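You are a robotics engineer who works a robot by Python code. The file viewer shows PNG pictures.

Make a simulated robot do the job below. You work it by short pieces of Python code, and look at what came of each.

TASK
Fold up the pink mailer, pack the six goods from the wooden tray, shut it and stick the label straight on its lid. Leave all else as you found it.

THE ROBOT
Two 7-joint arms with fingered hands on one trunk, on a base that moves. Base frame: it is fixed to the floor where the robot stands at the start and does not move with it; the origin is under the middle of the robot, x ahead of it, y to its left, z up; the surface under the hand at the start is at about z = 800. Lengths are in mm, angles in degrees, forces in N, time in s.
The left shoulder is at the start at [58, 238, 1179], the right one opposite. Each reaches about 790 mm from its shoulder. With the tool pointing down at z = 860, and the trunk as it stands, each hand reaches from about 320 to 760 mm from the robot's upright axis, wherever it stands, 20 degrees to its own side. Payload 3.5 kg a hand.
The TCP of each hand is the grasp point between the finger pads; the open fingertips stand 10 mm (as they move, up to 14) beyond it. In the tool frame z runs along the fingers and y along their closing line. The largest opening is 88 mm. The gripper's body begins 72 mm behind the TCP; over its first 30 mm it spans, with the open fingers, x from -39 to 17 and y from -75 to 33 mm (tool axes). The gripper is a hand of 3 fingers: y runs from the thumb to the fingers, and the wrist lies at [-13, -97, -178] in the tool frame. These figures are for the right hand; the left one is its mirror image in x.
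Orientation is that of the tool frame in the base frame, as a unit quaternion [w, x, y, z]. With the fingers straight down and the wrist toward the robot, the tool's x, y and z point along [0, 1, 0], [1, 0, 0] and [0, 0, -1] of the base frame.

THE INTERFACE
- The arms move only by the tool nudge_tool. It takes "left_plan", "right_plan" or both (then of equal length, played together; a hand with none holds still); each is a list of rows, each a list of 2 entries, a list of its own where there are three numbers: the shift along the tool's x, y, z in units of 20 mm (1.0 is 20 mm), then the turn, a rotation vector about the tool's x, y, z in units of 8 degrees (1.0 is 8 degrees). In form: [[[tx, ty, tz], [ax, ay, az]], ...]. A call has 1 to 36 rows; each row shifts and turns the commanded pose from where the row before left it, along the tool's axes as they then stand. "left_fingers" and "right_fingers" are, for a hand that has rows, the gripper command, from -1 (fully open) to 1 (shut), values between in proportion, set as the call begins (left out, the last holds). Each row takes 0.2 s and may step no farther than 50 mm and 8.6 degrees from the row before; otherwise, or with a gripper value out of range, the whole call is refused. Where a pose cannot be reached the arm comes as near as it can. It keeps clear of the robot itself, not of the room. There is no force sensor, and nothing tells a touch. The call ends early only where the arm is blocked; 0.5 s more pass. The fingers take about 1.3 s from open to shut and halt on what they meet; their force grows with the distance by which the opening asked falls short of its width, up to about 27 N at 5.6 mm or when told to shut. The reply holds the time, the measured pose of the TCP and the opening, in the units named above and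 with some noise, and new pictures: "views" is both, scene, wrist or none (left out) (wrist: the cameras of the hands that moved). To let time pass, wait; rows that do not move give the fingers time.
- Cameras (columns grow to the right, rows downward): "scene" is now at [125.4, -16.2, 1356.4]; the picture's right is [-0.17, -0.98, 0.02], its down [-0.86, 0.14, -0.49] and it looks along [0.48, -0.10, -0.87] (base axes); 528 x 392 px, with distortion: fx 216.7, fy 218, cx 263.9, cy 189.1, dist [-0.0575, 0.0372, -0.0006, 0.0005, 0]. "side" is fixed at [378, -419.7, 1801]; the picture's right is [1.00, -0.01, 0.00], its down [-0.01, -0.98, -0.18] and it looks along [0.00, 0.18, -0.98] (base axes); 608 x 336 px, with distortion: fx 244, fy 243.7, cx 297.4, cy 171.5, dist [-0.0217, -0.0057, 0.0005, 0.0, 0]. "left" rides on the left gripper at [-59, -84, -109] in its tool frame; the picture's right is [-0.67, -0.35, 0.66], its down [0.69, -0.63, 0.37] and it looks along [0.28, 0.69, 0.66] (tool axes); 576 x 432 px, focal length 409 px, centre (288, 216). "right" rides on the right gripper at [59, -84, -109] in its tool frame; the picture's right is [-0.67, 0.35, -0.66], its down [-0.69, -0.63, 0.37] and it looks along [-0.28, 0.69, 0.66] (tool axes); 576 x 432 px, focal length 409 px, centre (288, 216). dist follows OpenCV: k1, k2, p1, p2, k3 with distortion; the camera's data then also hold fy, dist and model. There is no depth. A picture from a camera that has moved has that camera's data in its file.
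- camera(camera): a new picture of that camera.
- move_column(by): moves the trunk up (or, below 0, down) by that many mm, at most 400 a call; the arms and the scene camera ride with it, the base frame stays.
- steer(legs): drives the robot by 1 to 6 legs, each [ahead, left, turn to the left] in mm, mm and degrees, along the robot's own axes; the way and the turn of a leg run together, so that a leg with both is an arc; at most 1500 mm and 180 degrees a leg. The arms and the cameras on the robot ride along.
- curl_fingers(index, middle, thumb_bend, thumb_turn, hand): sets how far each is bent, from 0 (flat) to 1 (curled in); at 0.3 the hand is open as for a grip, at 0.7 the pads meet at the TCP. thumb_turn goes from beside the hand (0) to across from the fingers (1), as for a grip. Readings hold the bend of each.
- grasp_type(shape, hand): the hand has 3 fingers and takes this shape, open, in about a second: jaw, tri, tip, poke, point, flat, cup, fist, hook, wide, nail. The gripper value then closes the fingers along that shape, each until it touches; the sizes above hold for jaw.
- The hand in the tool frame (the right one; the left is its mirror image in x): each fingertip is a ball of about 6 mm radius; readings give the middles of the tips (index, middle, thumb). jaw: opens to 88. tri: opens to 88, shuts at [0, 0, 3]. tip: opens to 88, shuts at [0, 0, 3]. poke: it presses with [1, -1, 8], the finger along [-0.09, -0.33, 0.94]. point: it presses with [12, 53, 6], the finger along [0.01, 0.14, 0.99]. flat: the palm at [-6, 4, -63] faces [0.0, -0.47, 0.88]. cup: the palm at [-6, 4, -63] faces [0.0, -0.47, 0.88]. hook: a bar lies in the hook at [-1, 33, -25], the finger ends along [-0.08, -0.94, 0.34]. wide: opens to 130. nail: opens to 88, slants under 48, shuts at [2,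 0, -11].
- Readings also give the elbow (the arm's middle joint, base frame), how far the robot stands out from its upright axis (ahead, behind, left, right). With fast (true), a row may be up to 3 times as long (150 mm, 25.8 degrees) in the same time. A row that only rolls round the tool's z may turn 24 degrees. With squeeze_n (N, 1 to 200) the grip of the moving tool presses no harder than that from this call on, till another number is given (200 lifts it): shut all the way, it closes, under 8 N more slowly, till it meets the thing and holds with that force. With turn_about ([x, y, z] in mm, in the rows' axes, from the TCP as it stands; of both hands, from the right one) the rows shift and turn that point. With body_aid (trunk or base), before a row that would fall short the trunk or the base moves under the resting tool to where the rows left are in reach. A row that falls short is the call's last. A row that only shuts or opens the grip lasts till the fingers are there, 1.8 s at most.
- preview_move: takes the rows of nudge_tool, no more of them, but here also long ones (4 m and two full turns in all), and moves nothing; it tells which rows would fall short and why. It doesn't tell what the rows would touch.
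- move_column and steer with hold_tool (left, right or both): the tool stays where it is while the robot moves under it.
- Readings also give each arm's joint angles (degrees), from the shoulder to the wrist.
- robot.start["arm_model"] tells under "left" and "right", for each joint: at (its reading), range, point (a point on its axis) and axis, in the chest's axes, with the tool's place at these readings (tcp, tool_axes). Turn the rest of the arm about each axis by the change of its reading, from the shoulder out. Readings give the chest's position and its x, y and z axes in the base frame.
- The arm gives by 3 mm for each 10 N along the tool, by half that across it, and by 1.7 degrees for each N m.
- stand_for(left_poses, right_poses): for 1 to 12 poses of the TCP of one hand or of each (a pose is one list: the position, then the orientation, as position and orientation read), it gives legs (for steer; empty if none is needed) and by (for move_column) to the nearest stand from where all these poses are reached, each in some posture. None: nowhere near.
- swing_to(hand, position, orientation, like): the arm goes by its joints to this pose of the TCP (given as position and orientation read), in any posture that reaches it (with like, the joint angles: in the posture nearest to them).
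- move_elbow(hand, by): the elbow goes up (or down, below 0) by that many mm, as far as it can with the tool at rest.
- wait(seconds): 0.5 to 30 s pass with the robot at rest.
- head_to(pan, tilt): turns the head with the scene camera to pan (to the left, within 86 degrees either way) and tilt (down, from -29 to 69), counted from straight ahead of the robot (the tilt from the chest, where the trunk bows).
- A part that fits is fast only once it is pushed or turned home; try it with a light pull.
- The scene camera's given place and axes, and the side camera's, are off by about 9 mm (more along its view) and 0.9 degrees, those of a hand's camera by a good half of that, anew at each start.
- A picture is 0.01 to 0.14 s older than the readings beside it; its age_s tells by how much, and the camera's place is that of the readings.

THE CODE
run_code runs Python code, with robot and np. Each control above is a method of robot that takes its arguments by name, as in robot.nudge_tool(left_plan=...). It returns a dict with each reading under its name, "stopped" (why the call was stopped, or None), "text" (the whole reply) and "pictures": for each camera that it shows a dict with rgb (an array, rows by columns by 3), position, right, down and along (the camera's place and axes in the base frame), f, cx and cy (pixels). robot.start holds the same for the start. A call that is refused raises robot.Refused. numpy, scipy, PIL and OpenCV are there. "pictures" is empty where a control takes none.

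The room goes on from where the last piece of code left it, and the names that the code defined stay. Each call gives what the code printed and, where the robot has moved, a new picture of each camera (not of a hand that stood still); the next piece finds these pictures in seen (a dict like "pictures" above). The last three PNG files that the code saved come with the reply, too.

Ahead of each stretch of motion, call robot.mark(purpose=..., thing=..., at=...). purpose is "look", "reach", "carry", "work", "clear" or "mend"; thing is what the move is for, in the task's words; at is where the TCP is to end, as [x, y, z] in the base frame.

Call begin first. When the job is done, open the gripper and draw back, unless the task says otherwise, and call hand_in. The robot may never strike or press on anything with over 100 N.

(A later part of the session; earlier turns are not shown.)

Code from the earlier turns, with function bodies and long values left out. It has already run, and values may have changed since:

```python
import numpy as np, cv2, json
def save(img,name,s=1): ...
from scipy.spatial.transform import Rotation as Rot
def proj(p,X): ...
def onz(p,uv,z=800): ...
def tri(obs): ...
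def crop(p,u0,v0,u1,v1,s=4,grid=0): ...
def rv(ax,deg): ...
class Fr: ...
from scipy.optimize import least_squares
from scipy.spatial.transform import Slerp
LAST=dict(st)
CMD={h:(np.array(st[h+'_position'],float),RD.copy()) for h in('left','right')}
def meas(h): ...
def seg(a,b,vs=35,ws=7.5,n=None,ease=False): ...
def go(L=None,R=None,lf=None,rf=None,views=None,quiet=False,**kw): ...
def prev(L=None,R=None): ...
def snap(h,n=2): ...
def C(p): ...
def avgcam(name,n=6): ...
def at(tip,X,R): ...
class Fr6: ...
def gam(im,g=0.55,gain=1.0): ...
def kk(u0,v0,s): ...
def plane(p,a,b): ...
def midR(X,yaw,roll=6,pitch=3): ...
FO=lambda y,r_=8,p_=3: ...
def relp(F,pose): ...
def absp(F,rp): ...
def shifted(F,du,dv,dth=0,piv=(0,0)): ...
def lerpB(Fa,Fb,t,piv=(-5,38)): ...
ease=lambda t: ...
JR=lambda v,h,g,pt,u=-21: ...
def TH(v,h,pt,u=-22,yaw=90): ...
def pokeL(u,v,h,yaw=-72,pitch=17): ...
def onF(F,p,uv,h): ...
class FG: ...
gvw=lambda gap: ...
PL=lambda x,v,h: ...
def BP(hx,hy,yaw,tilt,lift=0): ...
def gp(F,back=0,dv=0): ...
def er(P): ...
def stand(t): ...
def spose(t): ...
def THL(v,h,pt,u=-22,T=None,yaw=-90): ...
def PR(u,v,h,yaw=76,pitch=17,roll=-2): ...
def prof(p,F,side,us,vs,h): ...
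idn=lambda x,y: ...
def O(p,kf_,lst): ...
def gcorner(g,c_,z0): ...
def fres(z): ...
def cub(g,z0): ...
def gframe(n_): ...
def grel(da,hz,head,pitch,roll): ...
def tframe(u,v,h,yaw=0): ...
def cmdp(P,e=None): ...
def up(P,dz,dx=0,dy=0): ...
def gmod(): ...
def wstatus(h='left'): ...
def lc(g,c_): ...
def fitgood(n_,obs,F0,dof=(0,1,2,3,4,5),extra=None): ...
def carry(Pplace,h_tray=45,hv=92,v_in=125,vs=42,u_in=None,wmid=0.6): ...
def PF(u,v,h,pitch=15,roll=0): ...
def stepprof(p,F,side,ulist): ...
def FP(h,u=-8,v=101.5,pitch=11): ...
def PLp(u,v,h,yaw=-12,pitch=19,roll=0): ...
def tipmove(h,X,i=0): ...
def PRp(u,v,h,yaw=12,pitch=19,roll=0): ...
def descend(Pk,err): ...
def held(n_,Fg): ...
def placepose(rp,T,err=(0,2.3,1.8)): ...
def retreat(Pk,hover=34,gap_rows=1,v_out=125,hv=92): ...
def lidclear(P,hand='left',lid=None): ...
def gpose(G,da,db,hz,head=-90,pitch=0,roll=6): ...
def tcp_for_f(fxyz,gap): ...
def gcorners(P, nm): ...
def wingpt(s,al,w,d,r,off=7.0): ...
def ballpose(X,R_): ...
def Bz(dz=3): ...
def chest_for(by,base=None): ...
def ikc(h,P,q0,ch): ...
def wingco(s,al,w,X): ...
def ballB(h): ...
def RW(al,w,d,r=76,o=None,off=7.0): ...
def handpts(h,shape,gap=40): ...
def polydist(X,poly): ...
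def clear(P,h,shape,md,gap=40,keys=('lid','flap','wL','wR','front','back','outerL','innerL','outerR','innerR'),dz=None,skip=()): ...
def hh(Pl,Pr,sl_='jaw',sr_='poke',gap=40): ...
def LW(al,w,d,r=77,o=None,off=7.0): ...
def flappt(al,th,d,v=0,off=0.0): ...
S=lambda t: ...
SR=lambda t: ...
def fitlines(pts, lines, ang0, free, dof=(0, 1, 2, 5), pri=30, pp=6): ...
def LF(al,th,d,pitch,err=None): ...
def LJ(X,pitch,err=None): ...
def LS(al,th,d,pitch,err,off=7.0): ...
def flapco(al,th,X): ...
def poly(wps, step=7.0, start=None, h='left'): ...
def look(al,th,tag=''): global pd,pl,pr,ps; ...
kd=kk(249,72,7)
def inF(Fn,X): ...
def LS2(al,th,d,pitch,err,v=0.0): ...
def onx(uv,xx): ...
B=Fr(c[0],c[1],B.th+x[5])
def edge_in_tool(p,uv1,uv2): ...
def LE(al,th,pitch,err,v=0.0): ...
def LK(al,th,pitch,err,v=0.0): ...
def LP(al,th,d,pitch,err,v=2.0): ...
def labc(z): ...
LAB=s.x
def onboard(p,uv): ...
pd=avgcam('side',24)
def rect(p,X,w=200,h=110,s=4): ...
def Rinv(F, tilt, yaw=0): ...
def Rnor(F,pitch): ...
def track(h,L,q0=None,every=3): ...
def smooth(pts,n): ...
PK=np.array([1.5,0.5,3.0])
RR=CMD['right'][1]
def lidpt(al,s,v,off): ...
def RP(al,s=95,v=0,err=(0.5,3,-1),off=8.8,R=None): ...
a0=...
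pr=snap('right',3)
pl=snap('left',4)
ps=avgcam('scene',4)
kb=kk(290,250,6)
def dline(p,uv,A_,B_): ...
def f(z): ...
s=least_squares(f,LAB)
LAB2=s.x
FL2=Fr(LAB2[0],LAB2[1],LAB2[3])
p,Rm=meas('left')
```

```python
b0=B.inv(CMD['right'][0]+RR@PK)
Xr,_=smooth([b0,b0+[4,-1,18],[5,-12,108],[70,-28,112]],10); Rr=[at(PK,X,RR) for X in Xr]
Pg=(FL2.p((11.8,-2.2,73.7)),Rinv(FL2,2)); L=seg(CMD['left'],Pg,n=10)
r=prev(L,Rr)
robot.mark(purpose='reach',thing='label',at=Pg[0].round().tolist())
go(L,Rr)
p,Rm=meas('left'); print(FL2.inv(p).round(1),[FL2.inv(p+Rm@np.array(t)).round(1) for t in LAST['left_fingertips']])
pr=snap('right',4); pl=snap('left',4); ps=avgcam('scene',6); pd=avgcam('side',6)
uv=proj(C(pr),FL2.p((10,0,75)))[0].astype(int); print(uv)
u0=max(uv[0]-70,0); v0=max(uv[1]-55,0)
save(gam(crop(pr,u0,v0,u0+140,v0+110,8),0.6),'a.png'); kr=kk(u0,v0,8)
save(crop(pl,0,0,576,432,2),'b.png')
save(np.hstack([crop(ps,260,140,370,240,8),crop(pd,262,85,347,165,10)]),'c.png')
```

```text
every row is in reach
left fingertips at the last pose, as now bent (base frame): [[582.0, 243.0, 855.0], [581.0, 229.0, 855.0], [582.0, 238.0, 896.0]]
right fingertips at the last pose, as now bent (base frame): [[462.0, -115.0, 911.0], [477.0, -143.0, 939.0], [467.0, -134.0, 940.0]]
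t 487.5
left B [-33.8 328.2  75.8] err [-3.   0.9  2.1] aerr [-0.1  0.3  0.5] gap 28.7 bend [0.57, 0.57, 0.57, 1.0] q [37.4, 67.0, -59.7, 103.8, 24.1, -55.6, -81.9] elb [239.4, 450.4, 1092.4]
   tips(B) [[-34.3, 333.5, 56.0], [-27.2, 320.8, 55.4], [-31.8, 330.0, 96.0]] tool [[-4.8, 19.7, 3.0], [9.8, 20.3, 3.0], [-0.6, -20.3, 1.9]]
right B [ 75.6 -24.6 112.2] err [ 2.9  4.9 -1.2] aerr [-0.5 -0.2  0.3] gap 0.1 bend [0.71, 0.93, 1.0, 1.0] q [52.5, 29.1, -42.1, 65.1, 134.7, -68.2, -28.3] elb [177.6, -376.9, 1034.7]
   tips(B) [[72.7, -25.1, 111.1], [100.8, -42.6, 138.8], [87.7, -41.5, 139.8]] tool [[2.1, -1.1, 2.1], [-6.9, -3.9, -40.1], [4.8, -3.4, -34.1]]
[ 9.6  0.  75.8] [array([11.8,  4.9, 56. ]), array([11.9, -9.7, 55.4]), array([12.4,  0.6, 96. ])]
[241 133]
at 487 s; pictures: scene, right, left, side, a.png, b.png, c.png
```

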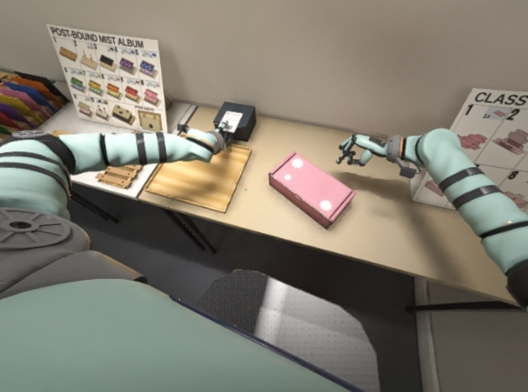

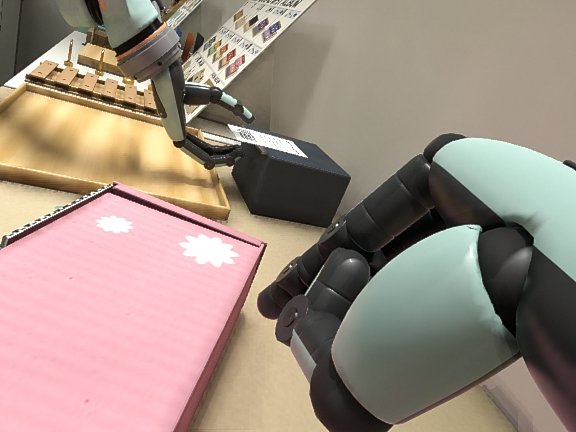

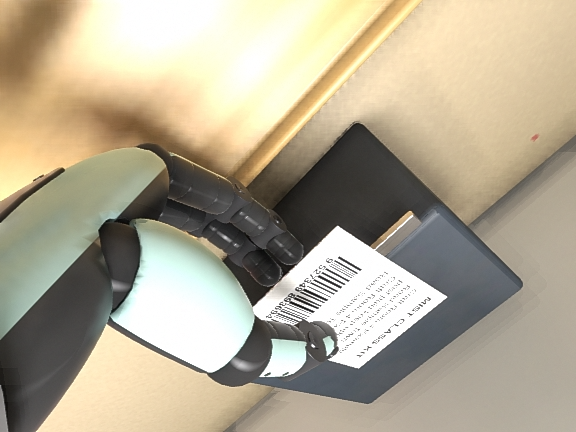

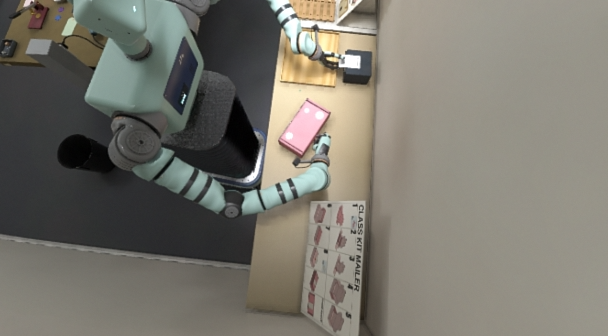

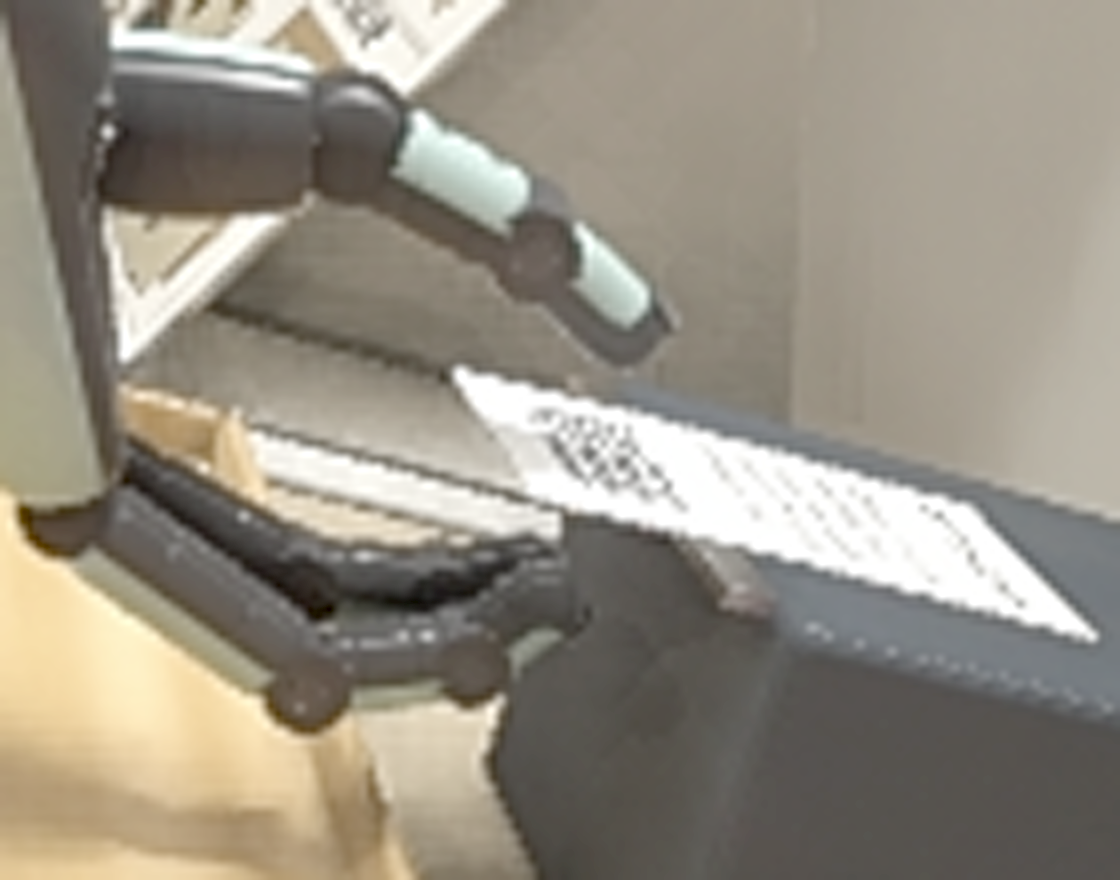

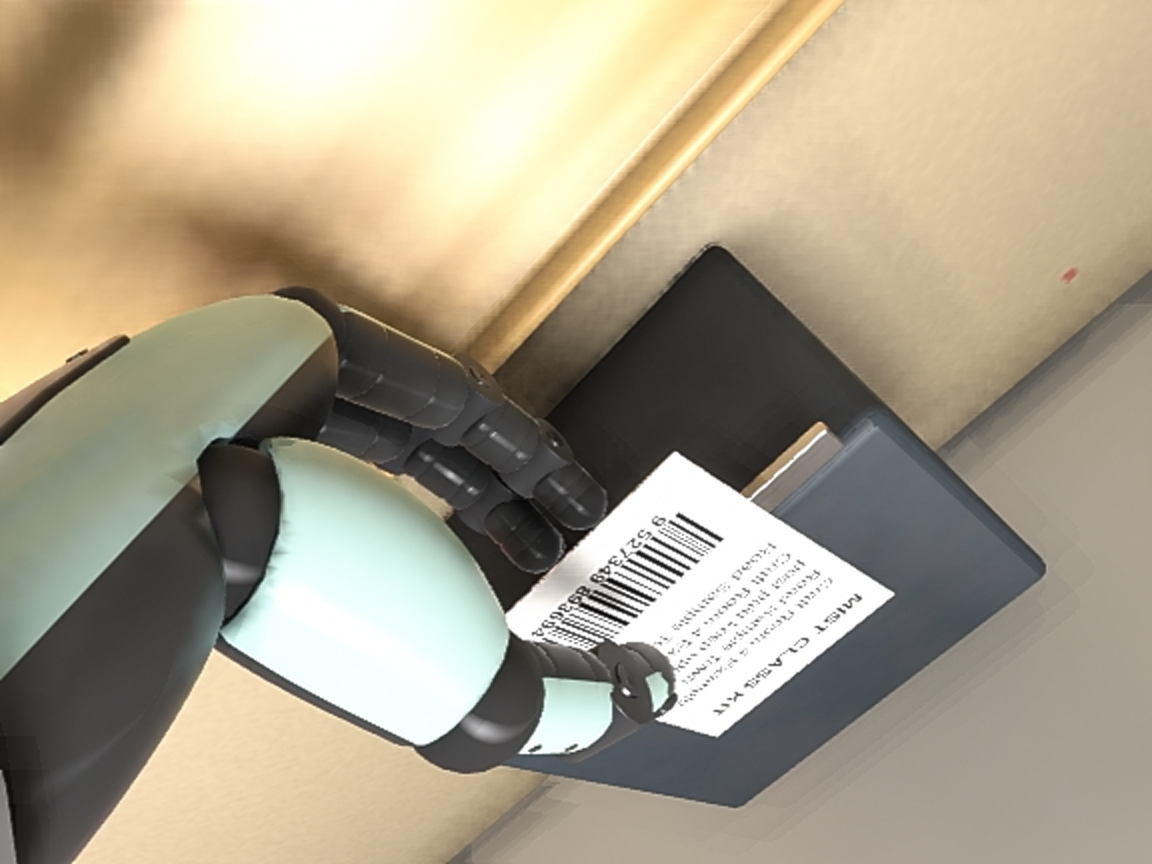

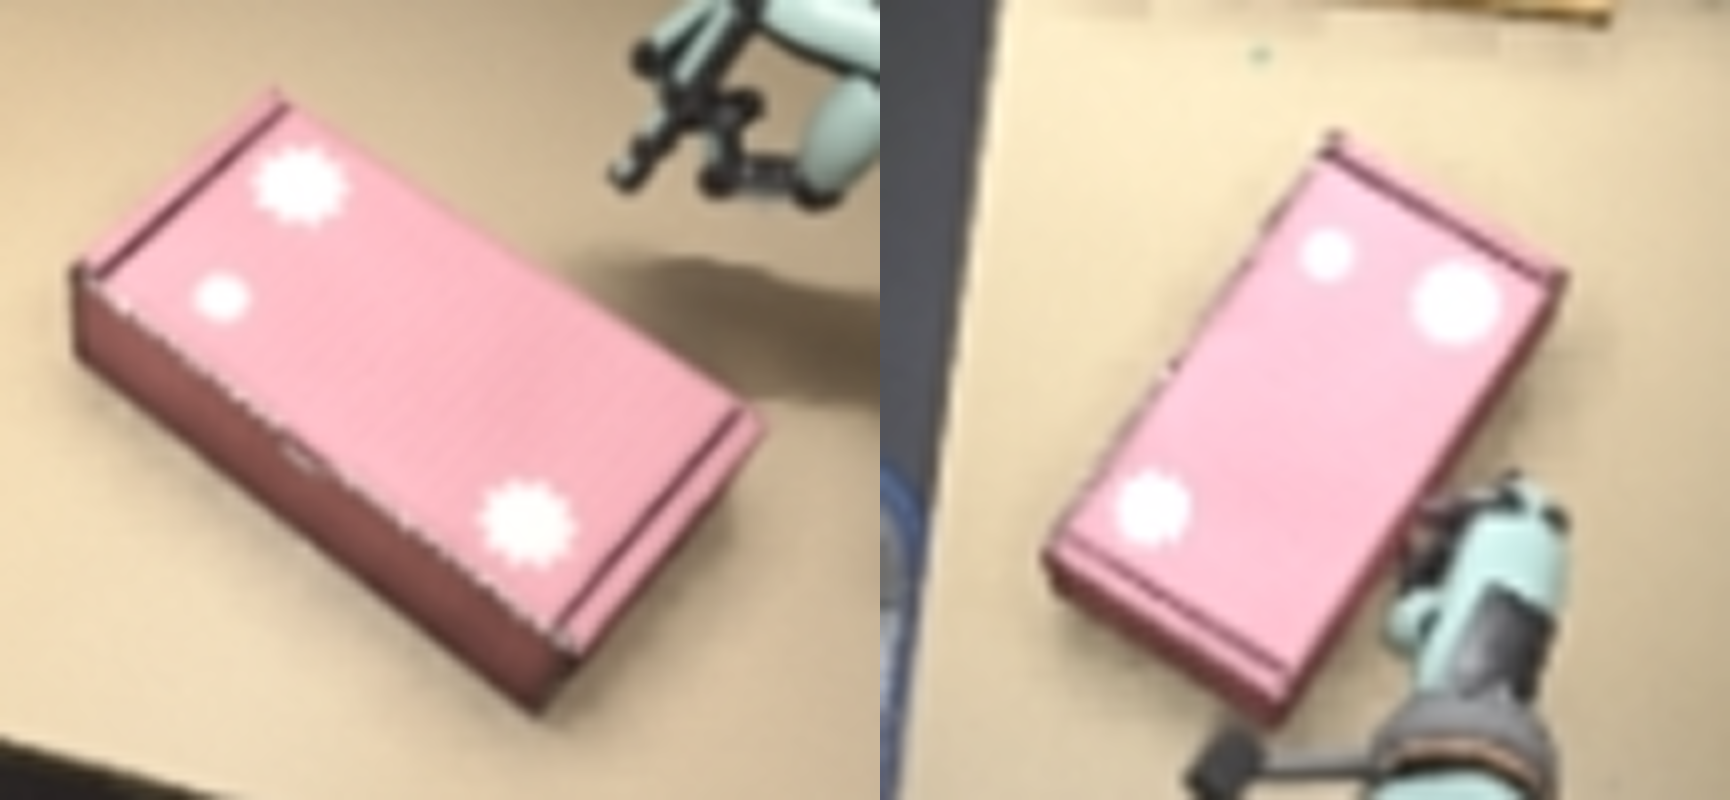

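```python
robot.mark(purpose='reach',thing='label',at=CMD['left'][0].round().tolist())
go([CMD['left']],lf=1,squeeze_n=9)
pr=snap('right',3); pl=snap('left',3)
save(gam(crop(pr,u0,v0,u0+140,v0+110,8),0.6),'a.png'); save(crop(pl,150,150,520,420,3),'b.png')
```

```text
t 489.3
left B [-33.6 328.4  75.6] err [-2.7  1.1  1.9] aerr [-0.2  0.3  0.4] gap 0.2 bend [0.7, 0.71, 0.69, 1.0] q [37.4, 67.0, -59.7, 103.8, 24.1, -55.6, -82.0] elb [239.4, 450.4, 1092.4]
   tips(B) [[-32.8, 335.0, 72.8], [-27.5, 321.5, 71.9], [-31.2, 329.2, 81.1]] tool [[-5.4, 2.6, 4.1], [9.0, 3.6, 2.1], [0.5, -5.6, 2.3]]
at 489 s; pictures: scene, left, side, a.png, b.png
```

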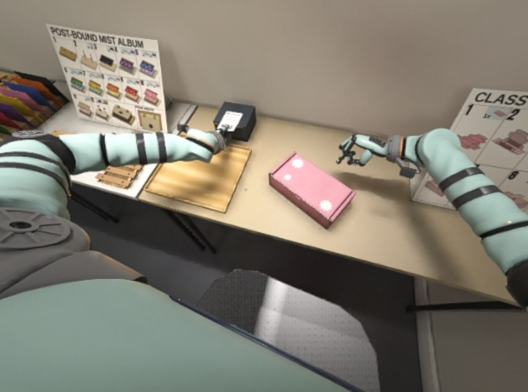

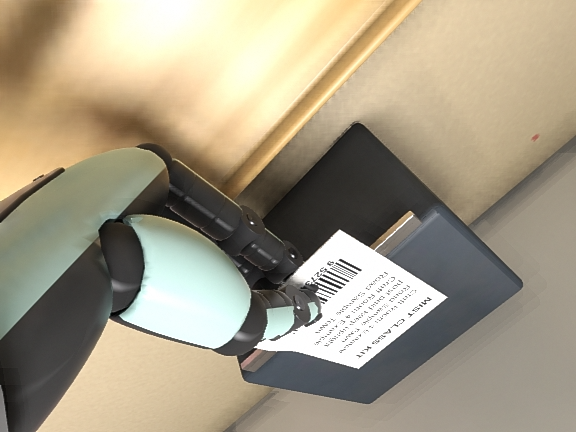

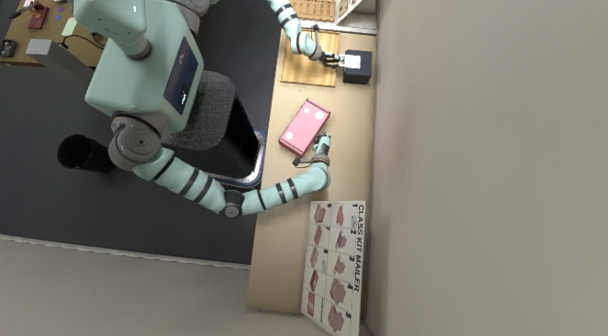

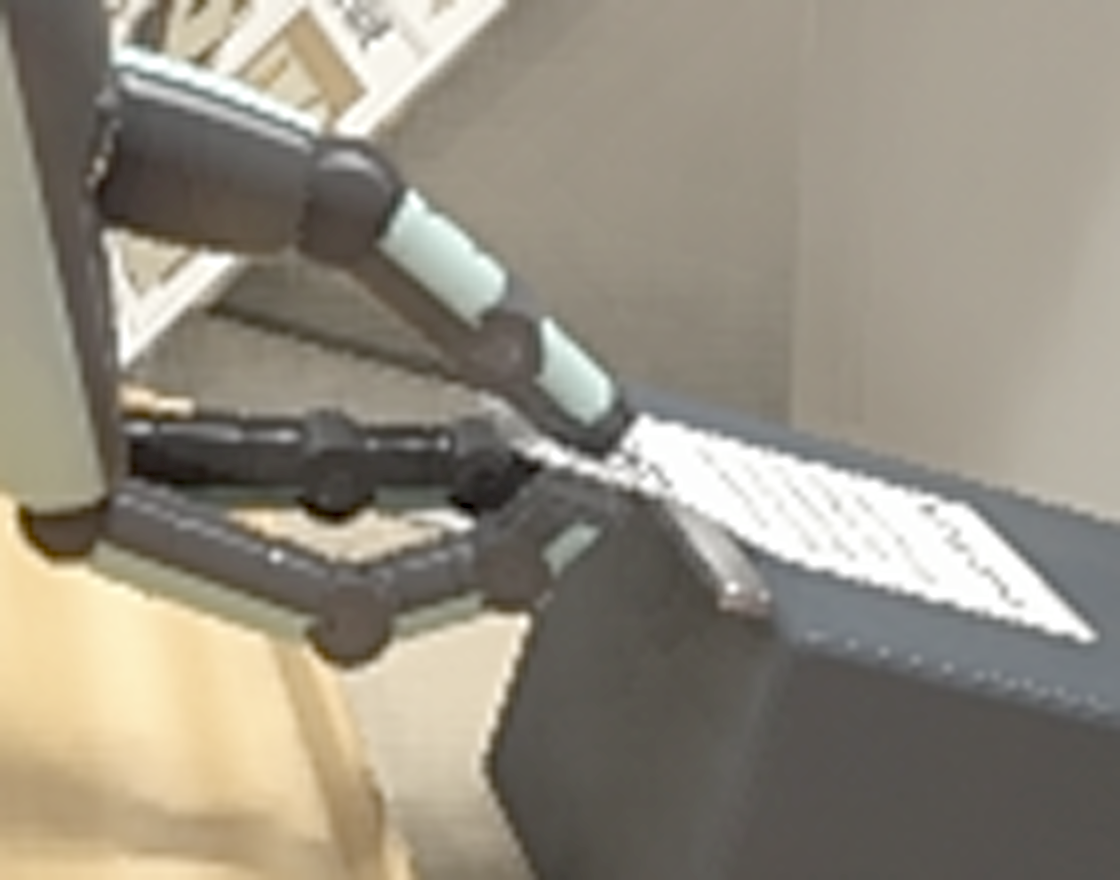

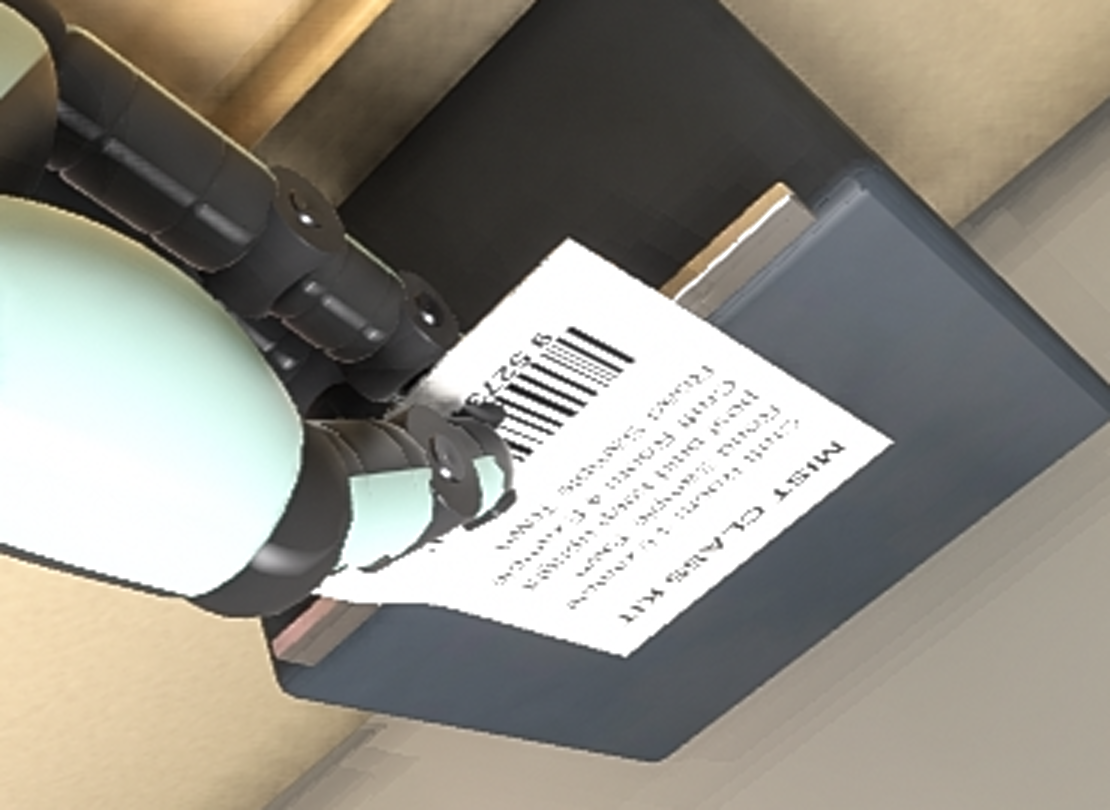

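```python
X0=FL2.inv(CMD['left'][0])
W=[(FL2.p(X0+[1,0,8]),Rinv(FL2,6)),(FL2.p(X0+[5,0,22]),Rinv(FL2,14))]; L=poly(W,5.5); print(len(L))
robot.mark(purpose='carry',thing='label',at=L[-1][0].round().tolist())
go(L)
pr=snap('right',3); pl=snap('left',3)
save(gam(crop(pr,u0,v0-15,u0+140,v0+95,8),0.6),'a.png'); save(crop(pl,150,100,560,420,3),'b.png')
```

```text
5
t 491.5
left B [-30.5 330.   95.8] err [-4.   0.3  0.1] aerr [-0.   0.1  0.4] gap 0.2 bend [0.71, 0.71, 0.69, 1.0] q [48.1, 71.4, -63.8, 104.4, 51.2, -59.7, -93.5] elb [261.7, 448.1, 1137.1]
   tips(B) [[-30.3, 335.3, 91.8], [-24.4, 322.8, 90.9], [-27.1, 331.4, 100.7]] tool [[-4.5, 3.2, 3.6], [9.3, 4.3, 2.9], [0.5, -5.6, 2.3]]
at 492 s; pictures: scene, left, side, a.png, b.png
```

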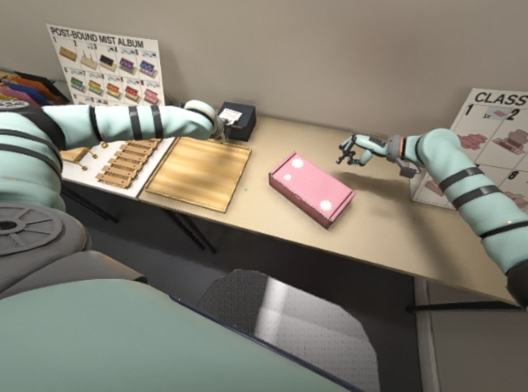

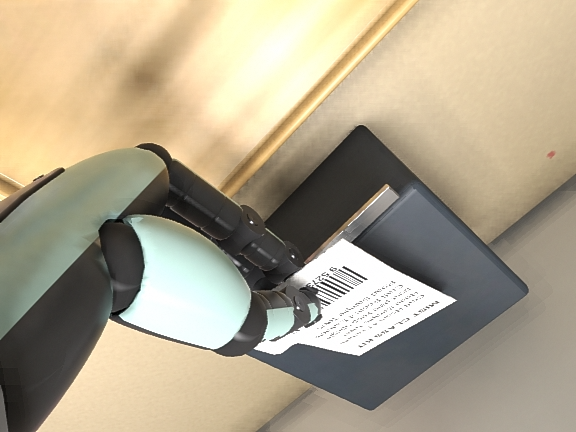

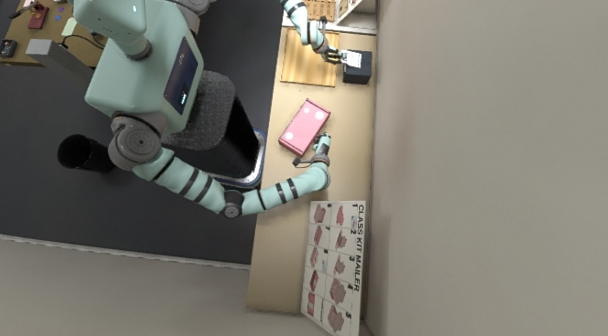

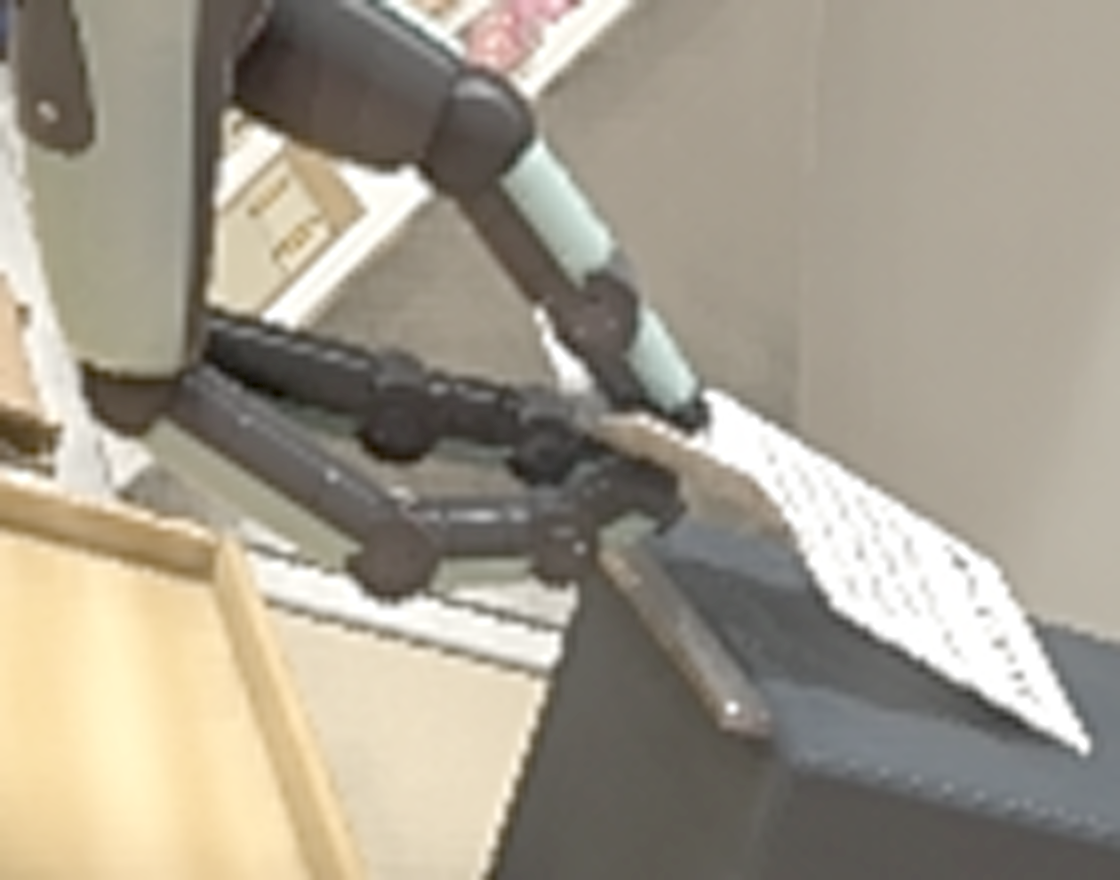

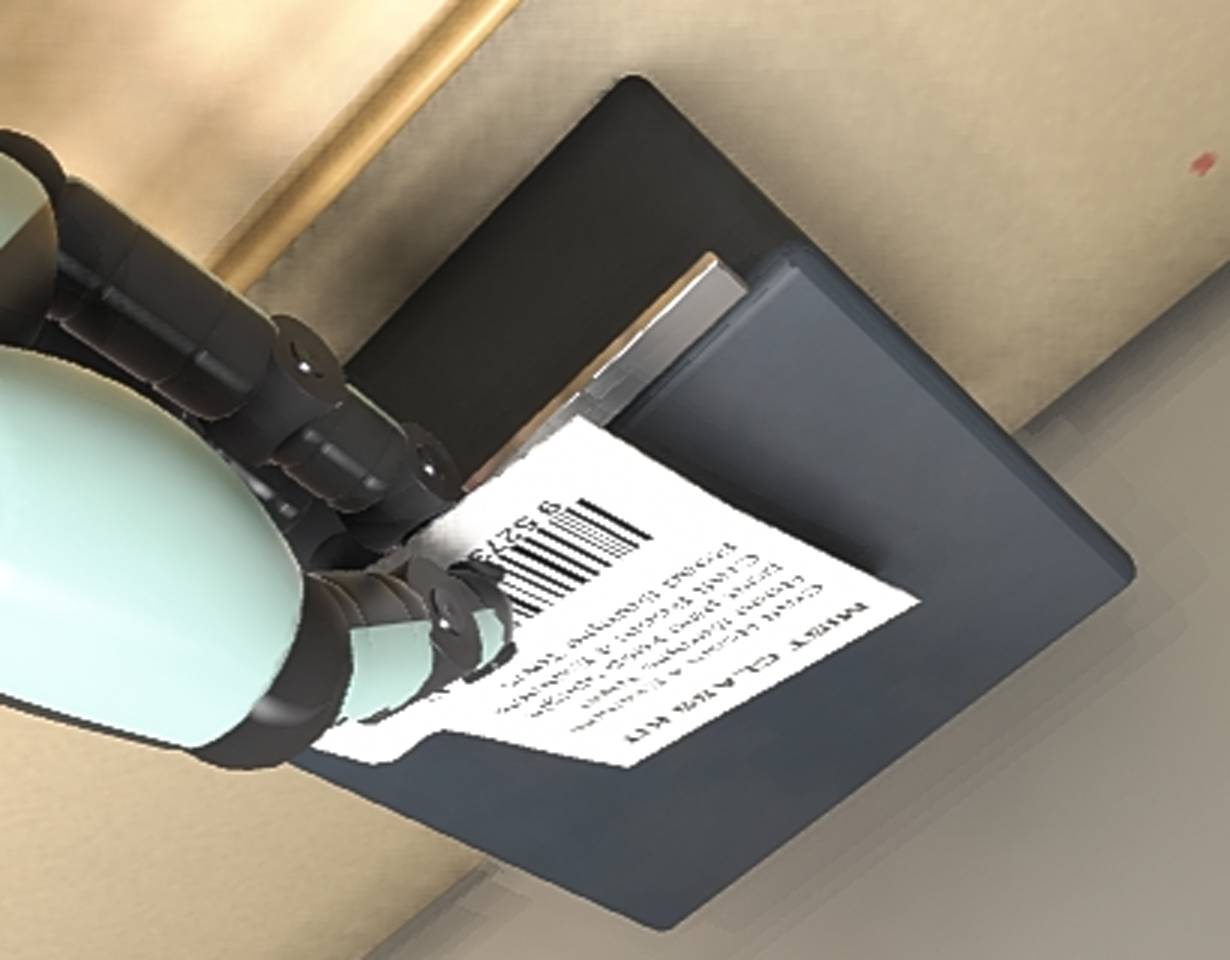

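```python
n=16
Xs,t=smooth([CMD['left'][0],FL2.p((12,-8,128)),FL2.p((-35,-85,152)),B.p((-50,70,152)),B.p((-38,-17,135))],n)
sl=Slerp([0,1],Rot.from_matrix([CMD['left'][1],Rinv(B,14)])); L=[(X,sl(np.clip(a*1.1-0.1,0,1)).as_matrix()) for X,a in zip(Xs,t)]
print(max(np.linalg.norm(a[0]-b[0]) for a,b in zip([CMD['left']]+L[:-1],L)).round(1))
r=prev(L+seg(L[-1],(B.p((-36,-17,88)),Rinv(B,18)),n=3))
if r['text'].startswith('every row'):
    robot.mark(purpose='carry',thing='label',at=L[-1][0].round().tolist())
    go(L)
    pr=snap('right',3); pl=snap('left',3); ps=avgcam('scene',6); pd=avgcam('side',6)
    save(gam(crop(pr,0,0,400,432,2.5),0.8),'a.png'); save(crop(pl,0,0,576,432,2),'b.png')
    save(np.hstack([crop(ps,250,120,370,240,7),crop(pd,255,80,347,164,10)]),'c.png')
```

```text
32.6
every row is in reach
left fingertips at the last pose, as now bent (base frame): [[386.0, -40.0, 888.0], [377.0, -51.0, 886.0], [384.0, -45.0, 896.0]]
t 495.9
left B [-39.2 -14.9 137.2] err [-1.2  2.1  2.2] aerr [ 0.  -0.   0.2] gap 0.2 bend [0.71, 0.72, 0.68, 1.0] q [57.9, 41.5, -73.7, 131.6, 54.3, -101.3, -72.1] elb [320.4, 310.5, 1067.4]
   tips(B) [[-37.0, -9.3, 135.3], [-38.2, -23.5, 135.1], [-35.3, -14.8, 145.3]] tool [[-5.6, 1.3, 2.6], [8.6, 1.8, 1.4], [-0.1, -8.8, 1.8]]
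at 496 s; pictures: scene, left, side, a.png, b.png, c.png
```

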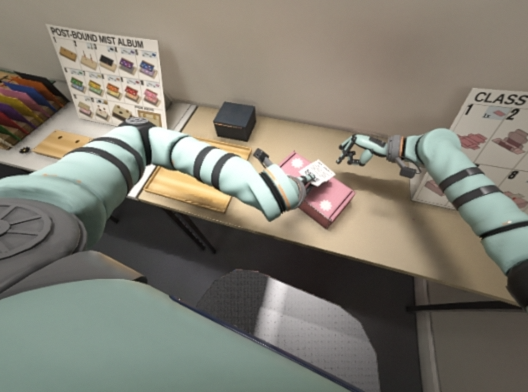

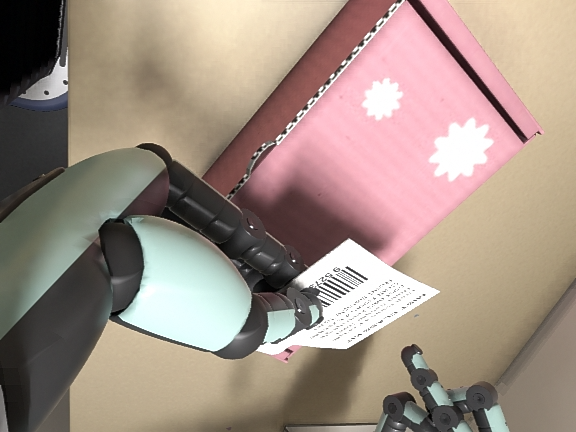

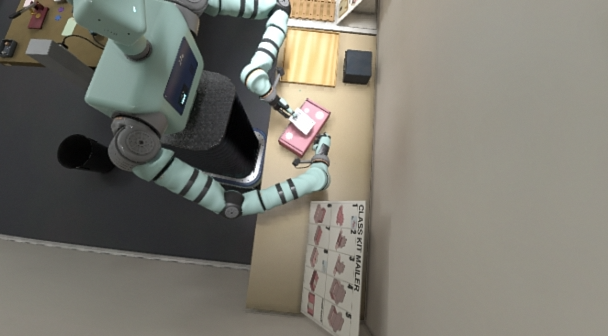

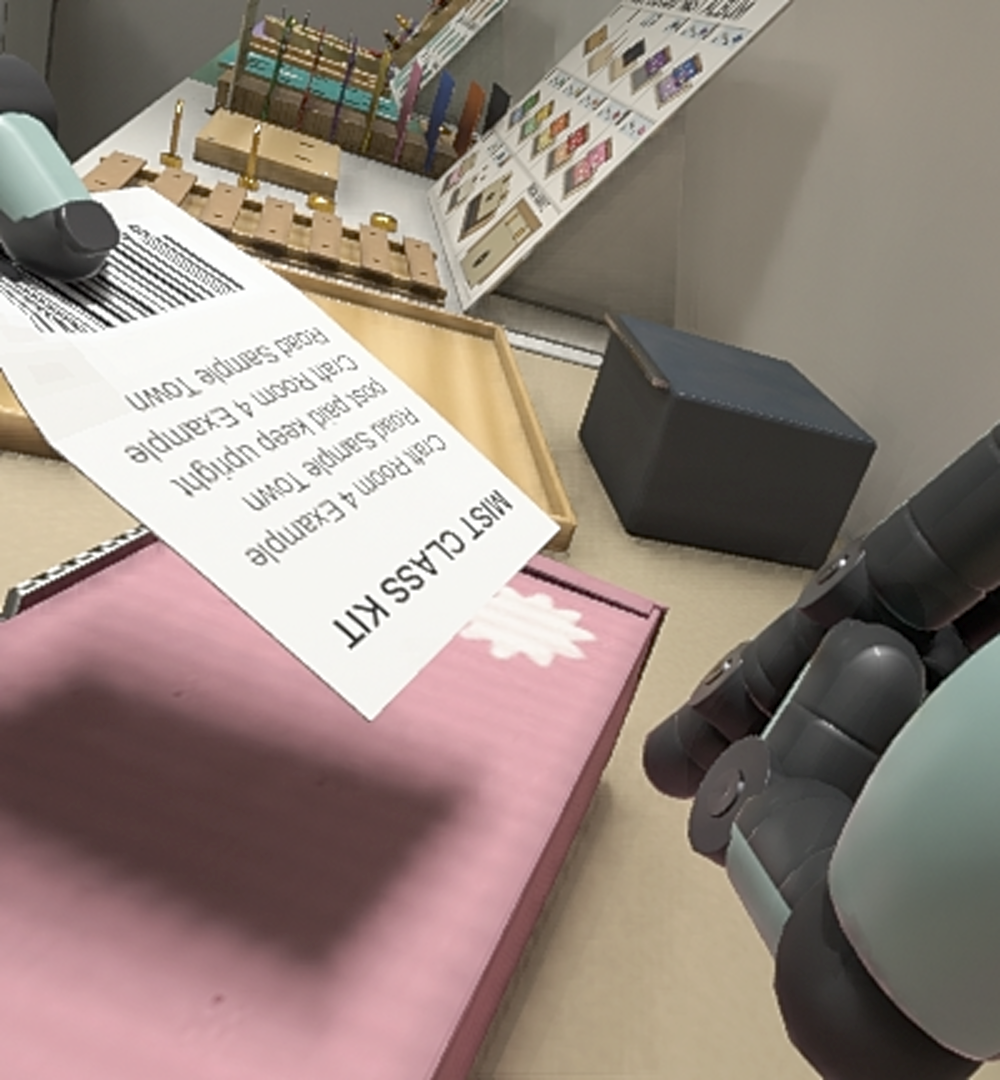

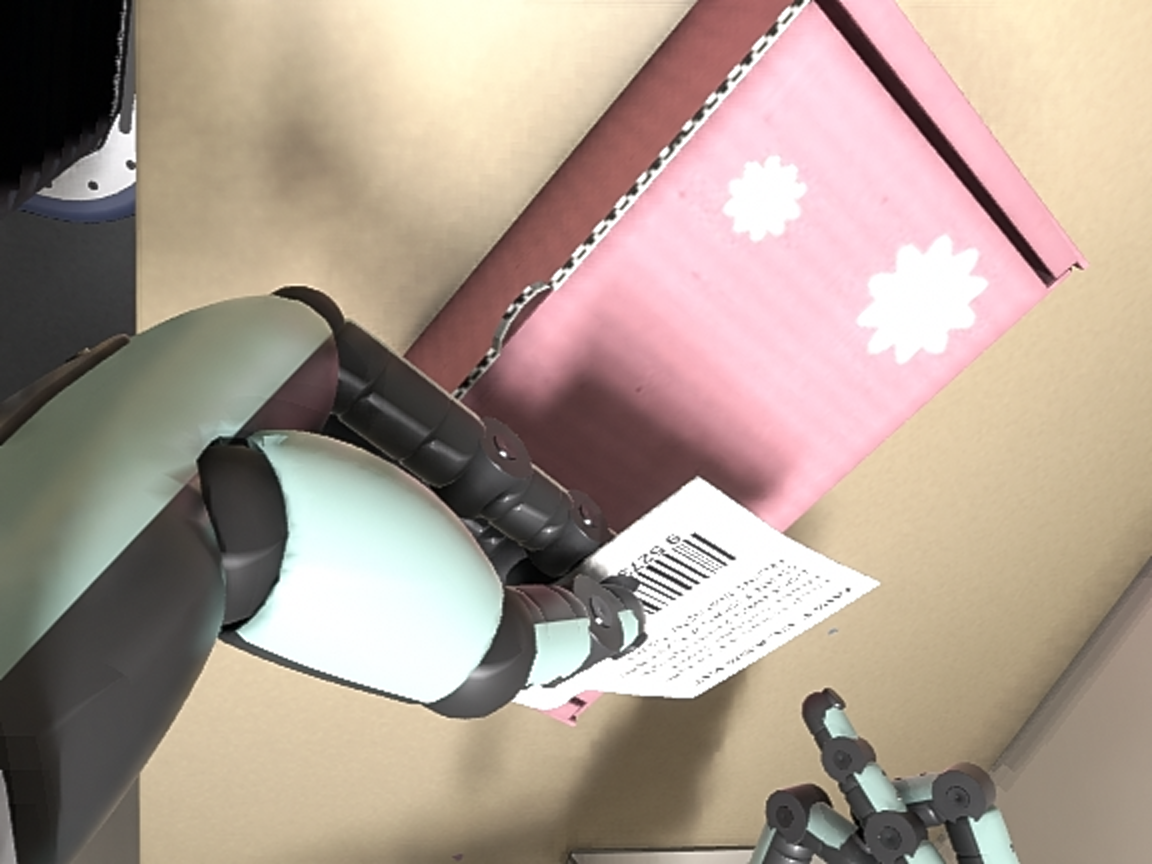

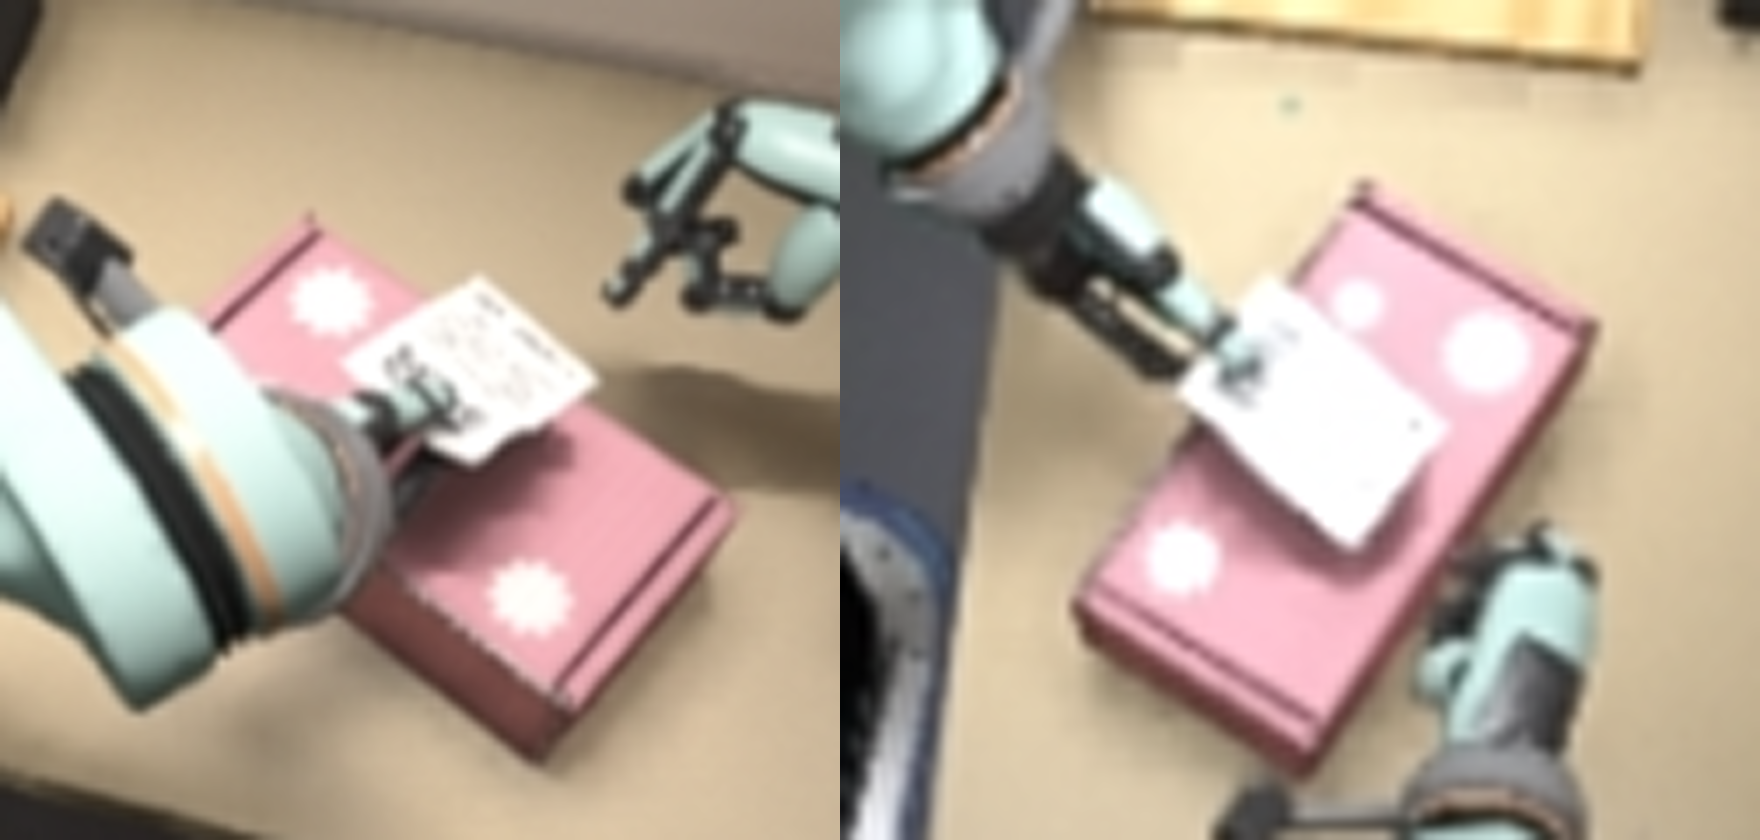

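```python
k2=kk(0,0,2); k25=kk(0,0,2.5); ks=kk(250,120,7); kdd=lambda x,y: kk(255,80,10)(x-840,y)
def lidh(u): return 64.6-(56-u)*np.tan(np.radians(2.0))
def bundle(cams,known,flow,free,lines=(),verbose=True):
    # cams: dict name->pic ; known: (cam,uv,X in box); flow: name->[(cam,uv)] on the lid; free: name->[(cam,uv)]; lines: (cam,uv,A,B)
    cn=list(cams); fn=list(flow); gn=list(free)
    def cam(z,i):
        q=dict(C(cams[cn[i]])); w=z[3+6*i:9+6*i]; R=Rot.from_rotvec(np.radians(w[3:])).as_matrix()
        piv=B.p((0,0,64)); q['position']=piv+R@(np.array(q['position'])-piv)+w[:3]
        for k in('right','down','along'): q[k]=R@np.array(q[k])
        return q
    def un(z):
        F=Fr6(B,[z[0],z[1],0,0,0,z[2]]); Q={n:cam(z,i) for i,n in enumerate(cn)}; k=3+6*len(cn)
        FP={n:np.r_[z[k+2*j:k+2*j+2],lidh(z[k+2*j])] for j,n in enumerate(fn)}; k+=2*len(fn)
        GP={n:z[k+3*j:k+3*j+3] for j,n in enumerate(gn)}; return F,Q,FP,GP
    sg=lambda c:0.35 if c in('s','d') else 1.0
    def f(z):
        F,Q,FP,GP=un(z); o=[]
        for c,uv,X in known: o+=list((proj(Q[c],F.p(X))[0]-np.array(uv))/(1.6*sg(c)))
        for D_,P_,w in((flow,FP,0.8),(free,GP,1.0)):
            for n,ob in D_.items():
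                for c,uv in ob: o+=list((proj(Q[c],F.p(P_[n]))[0]-np.array(uv))/(w*sg(c)))
        for c,uv,A_,B_ in lines:
            a,b=proj(Q[c],F.p(np.array([A_,B_],float))); e=(b-a)/np.linalg.norm(b-a); o.append((e[0]*(uv[1]-a[1])-e[1]*(uv[0]-a[0]))/(1.3*sg(c)))
        for i in range(len(cn)): o+=list(z[3+6*i:6+6*i]/2.0)+list(z[6+6*i:9+6*i]/0.5)
        return np.array(o)
    z0=np.r_[np.zeros(3+6*len(cn)),np.ravel([B.inv(onz(C(cams[ob[0][0]]),ob[0][1],863)[0])[:2] for ob in flow.values()]),np.ravel([B.inv(tri([(C(cams[c]),uv) for c,uv in ob])[0]) for ob in free.values()])]
    s=least_squares(f,z0,loss='soft_l1'); F,Q,FP,GP=un(s.x)
    if verbose:
        print('box',s.x[:3].round(1),'cams',{n:(np.r_[s.x[3+6*i:6+6*i]@B.R,s.x[6+6*i:9+6*i]@B.R]).round(1).tolist() for i,n in enumerate(cn)})
        print({n:v.round(1).tolist() for n,v in {**FP,**GP}.items()}); print('res',s.fun[:-6*len(cn)].round(1))
    return s.x,F,Q,FP,GP
cams=dict(l=pl,r=pr,s=ps,d=pd)
BL=(57,108.5,64); BR=(57,-108.5,64); FLc=(-57,108.5,64); FRc=(-57,-108.5,64)
known=[('l',k2(1088,266),BL),('l',k2(575,724),BR),('r',k25(667,608),BL),('s',ks(311,212),BL),('s',ks(741,512),BR),('s',ks(541,765),(-57,-108.5,0)),('d',kdd(1598,326),BL),('d',kdd(1366,180),FLc),('d',kdd(1071,607),FRc)]
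flow={'big':[('l',k2(923,299)),('s',ks(330,301)),('d',kdd(1487,352)),('r',k25(535,627))],'small':[('l',k2(765,198)),('d',kdd(1357,305))],'right':[('s',ks(531,597)),('d',kdd(1182,558))]}
free={'fl':[('l',k2(879,583)),('r',k25(558,527)),('s',ks(480,274)),('d',kdd(1450,426))],'fr':[('l',k2(694,698)),('r',k25(370,720)),('s',ks(603,382)),('d',kdd(1352,549))],
      'nl':[('l',k2(698,477)),('s',ks(342,358)),('d',kdd(1270,272))],'nr':[('s',ks(474,466)),('d',kdd(1178,387))]}
HB=((56.5,100,64),(56.5,-100,64)); FT=((-56,100,62.5),(-56,-100,62.5)); FB=((-57,100,0),(-57,-100,0))
lines=[('l',k2(900,422),*HB),('l',k2(800,515),*HB),('r',k25(600,757),*HB),('r',k25(435,1075),*HB),('l',k2(800,5),*FT),('l',k2(565,270),*FT),('l',k2(462,392),*FT),('l',k2(690,5),*FB),('l',k2(410,352),*FB),('r',k25(70,565),*FT)]
z,F,Q,FP,GP=bundle(cams,known,flow,free,lines)
d_=GP['fl']-GP['fr']; print('far edge len',np.linalg.norm(d_).round(1),'yaw',np.degrees(np.arctan2(-d_[0],d_[1])).round(1),'roll',np.degrees(np.arcsin(d_[2]/np.linalg.norm(d_))).round(1))
for a_,b_ in(('fl','nl'),('fr','nr'),('nl','nr')): d_=GP[a_]-GP[b_]; print(a_,b_,d_.round(1),np.linalg.norm(d_).round(1))
p,Rm=meas('left'); print('TCP in box',inF(F,p).round(1))
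```

```text
box [ 0.2 -0.2  1.2] cams {'l': [-1.1, 1.0, 1.7, -0.2, 0.5, -0.2], 'r': [0.1, 0.3, 0.3, 0.1, -0.1, 0.8], 's': [1.4, -0.4, 0.6, -0.2, -0.2, -0.3], 'd': [-0.5, -0.8, -0.2, 0.2, -0.2, 0.0]}
{'big': [27.2, 72.0, 63.6], 'small': [-29.1, 61.6, 61.6], 'right': [-29.8, -70.0, 61.6], 'fl': [37.2, 14.4, 117.9], 'fr': [33.5, -44.4, 111.2], 'nl': [-46.7, 18.6, 147.0], 'nr': [-50.1, -39.5, 146.2]}
res [-0.9 -0.8 -0.6 -0.3  1.1  0.7 -0.3  0.5  0.9 -1.7 -1.   1.9 -0.2 -0.9
 -0.5  0.   0.1 -1.7  0.5  0.1  1.  -0.7  0.5  0.5 -3.2 -0.7 -0.2 -0.
  0.6 -0.  -0.1 -0.1 -0.1  0.2 -0.1 -0.5  0.9 -0.3  0.5  1.2 -1.2 -0.1
 -0.3  0.1 -0.1  0.1 -0.4 -1.   0.6 -0.1  0.3  0.1 -0.   0.8 -0.3 -0.1
 -0.3 -0.4 -0.5  0.7  1.7  0.8 -1.1  0.3 -0.5  0.9  0.1 -0.1 -1.6  1.4]
far edge len 59.4 yaw -3.6 roll 6.5
fl nl [ 84.   -4.2 -29.1] 89.0
fr nr [ 83.6  -4.9 -34.9] 90.8
nl nr [ 3.4 58.1  0.8] 58.2
TCP in box [-39.6 -13.8 137.2]
at 496 s; pictures: none, as the robot has not moved
```

```python
c=F.p((0,0,0)); B=Fr(c[0],c[1],B.th+z[2]); DZ=0
def retarget(GP,Mt,dtilt=0,Pc=None):
    Pc=CMD['left'] if Pc is None else Pc
    M=B.p((GP['fl']+GP['fr'])/2); d_=B.R@(GP['fl']-GP['fr']); d_/=np.linalg.norm(d_); vv=B.R[:,1]
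    ax=np.cross(d_,vv); R1=Rot.from_rotvec(ax/np.linalg.norm(ax)*np.arcsin(np.linalg.norm(ax))).as_matrix(); R=rv(vv,dtilt)@R1
    return (B.p(Mt)+R@(Pc[0]-M),R@Pc[1])
Pt=retarget(GP,(47.5,-18,74.5),7); print(B.inv(Pt[0]).round(1),(B.R.T@Pt[1]).round(2))
FING=np.array([(-5,2,2.5,6.3),(9,3,2,6.3),(-5,13,-6,7),(9,14,-6,7),(-5,24,-22,9.5),(9,26,-22,9.5),(-5,37,-59,9.5),(9,37,-59,9.5)])
def fingB(P,e=(0,0,0)): return [np.r_[B.inv(P[0]+P[1]@t[:3])+e,t[3]].round(1).tolist() for t in FING]
print(fingB(Pt,(-1.5,2,2.2)))
L=seg(CMD['left'],Pt,n=7); r=prev(L)
if r['text'].startswith('every row'):
    robot.mark(purpose='carry',thing='label',at=L[-1][0].round().tolist())
    go(L)
    def look2():
        global pr,pl,ps,pd
        pr=snap('right',3); pl=snap('left',3); ps=avgcam('scene',6); pd=avgcam('side',6)
        save(gam(crop(pr,0,0,400,432,2.5),0.8),'a.png'); save(crop(pl,0,0,576,432,2),'b.png')
        save(np.hstack([crop(ps,250,120,370,240,7),crop(pd,255,80,347,164,10)]),'c.png')
    look2()
```

```text
[-23.2 -21.2 104. ] [[ 0.05 -0.35  0.93]
 [-0.99 -0.12  0.01]
 [ 0.11 -0.93 -0.36]]
[[-23.3, -14.5, 102.9, 6.3], [-23.4, -28.5, 103.7, 6.3], [-35.2, -15.9, 95.8, 7.0], [-34.8, -29.9, 96.3, 7.0], [-54.0, -17.4, 91.3, 9.5], [-53.9, -31.5, 90.9, 9.5], [-93.1, -19.4, 92.5, 9.5], [-92.4, -33.3, 94.0, 9.5]]
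every row is in reach
left fingertips at the last pose, as now bent (base frame): [[394.0, -52.0, 904.0], [386.0, -63.0, 905.0], [394.0, -56.0, 913.0]]
t 497.6
left B [-25.1 -20.2 105. ] err [-1.9  1.   1. ] aerr [-0.2  0.   0.6] gap 0.2 bend [0.7, 0.71, 0.7, 1.0] q [57.6, 38.5, -72.1, 123.2, 59.2, -94.5, -73.2] elb [320.8, 299.3, 1064.5]
   tips(B) [[-23.5, -14.2, 102.4], [-23.7, -30.0, 102.1], [-20.4, -19.0, 110.6]] tool [[-6.1, 1.1, 2.5], [9.5, 3.4, 2.1], [-0.3, -7.0, 2.4]]
at 498 s; pictures: scene, left, side, a.png, b.png, c.png
```

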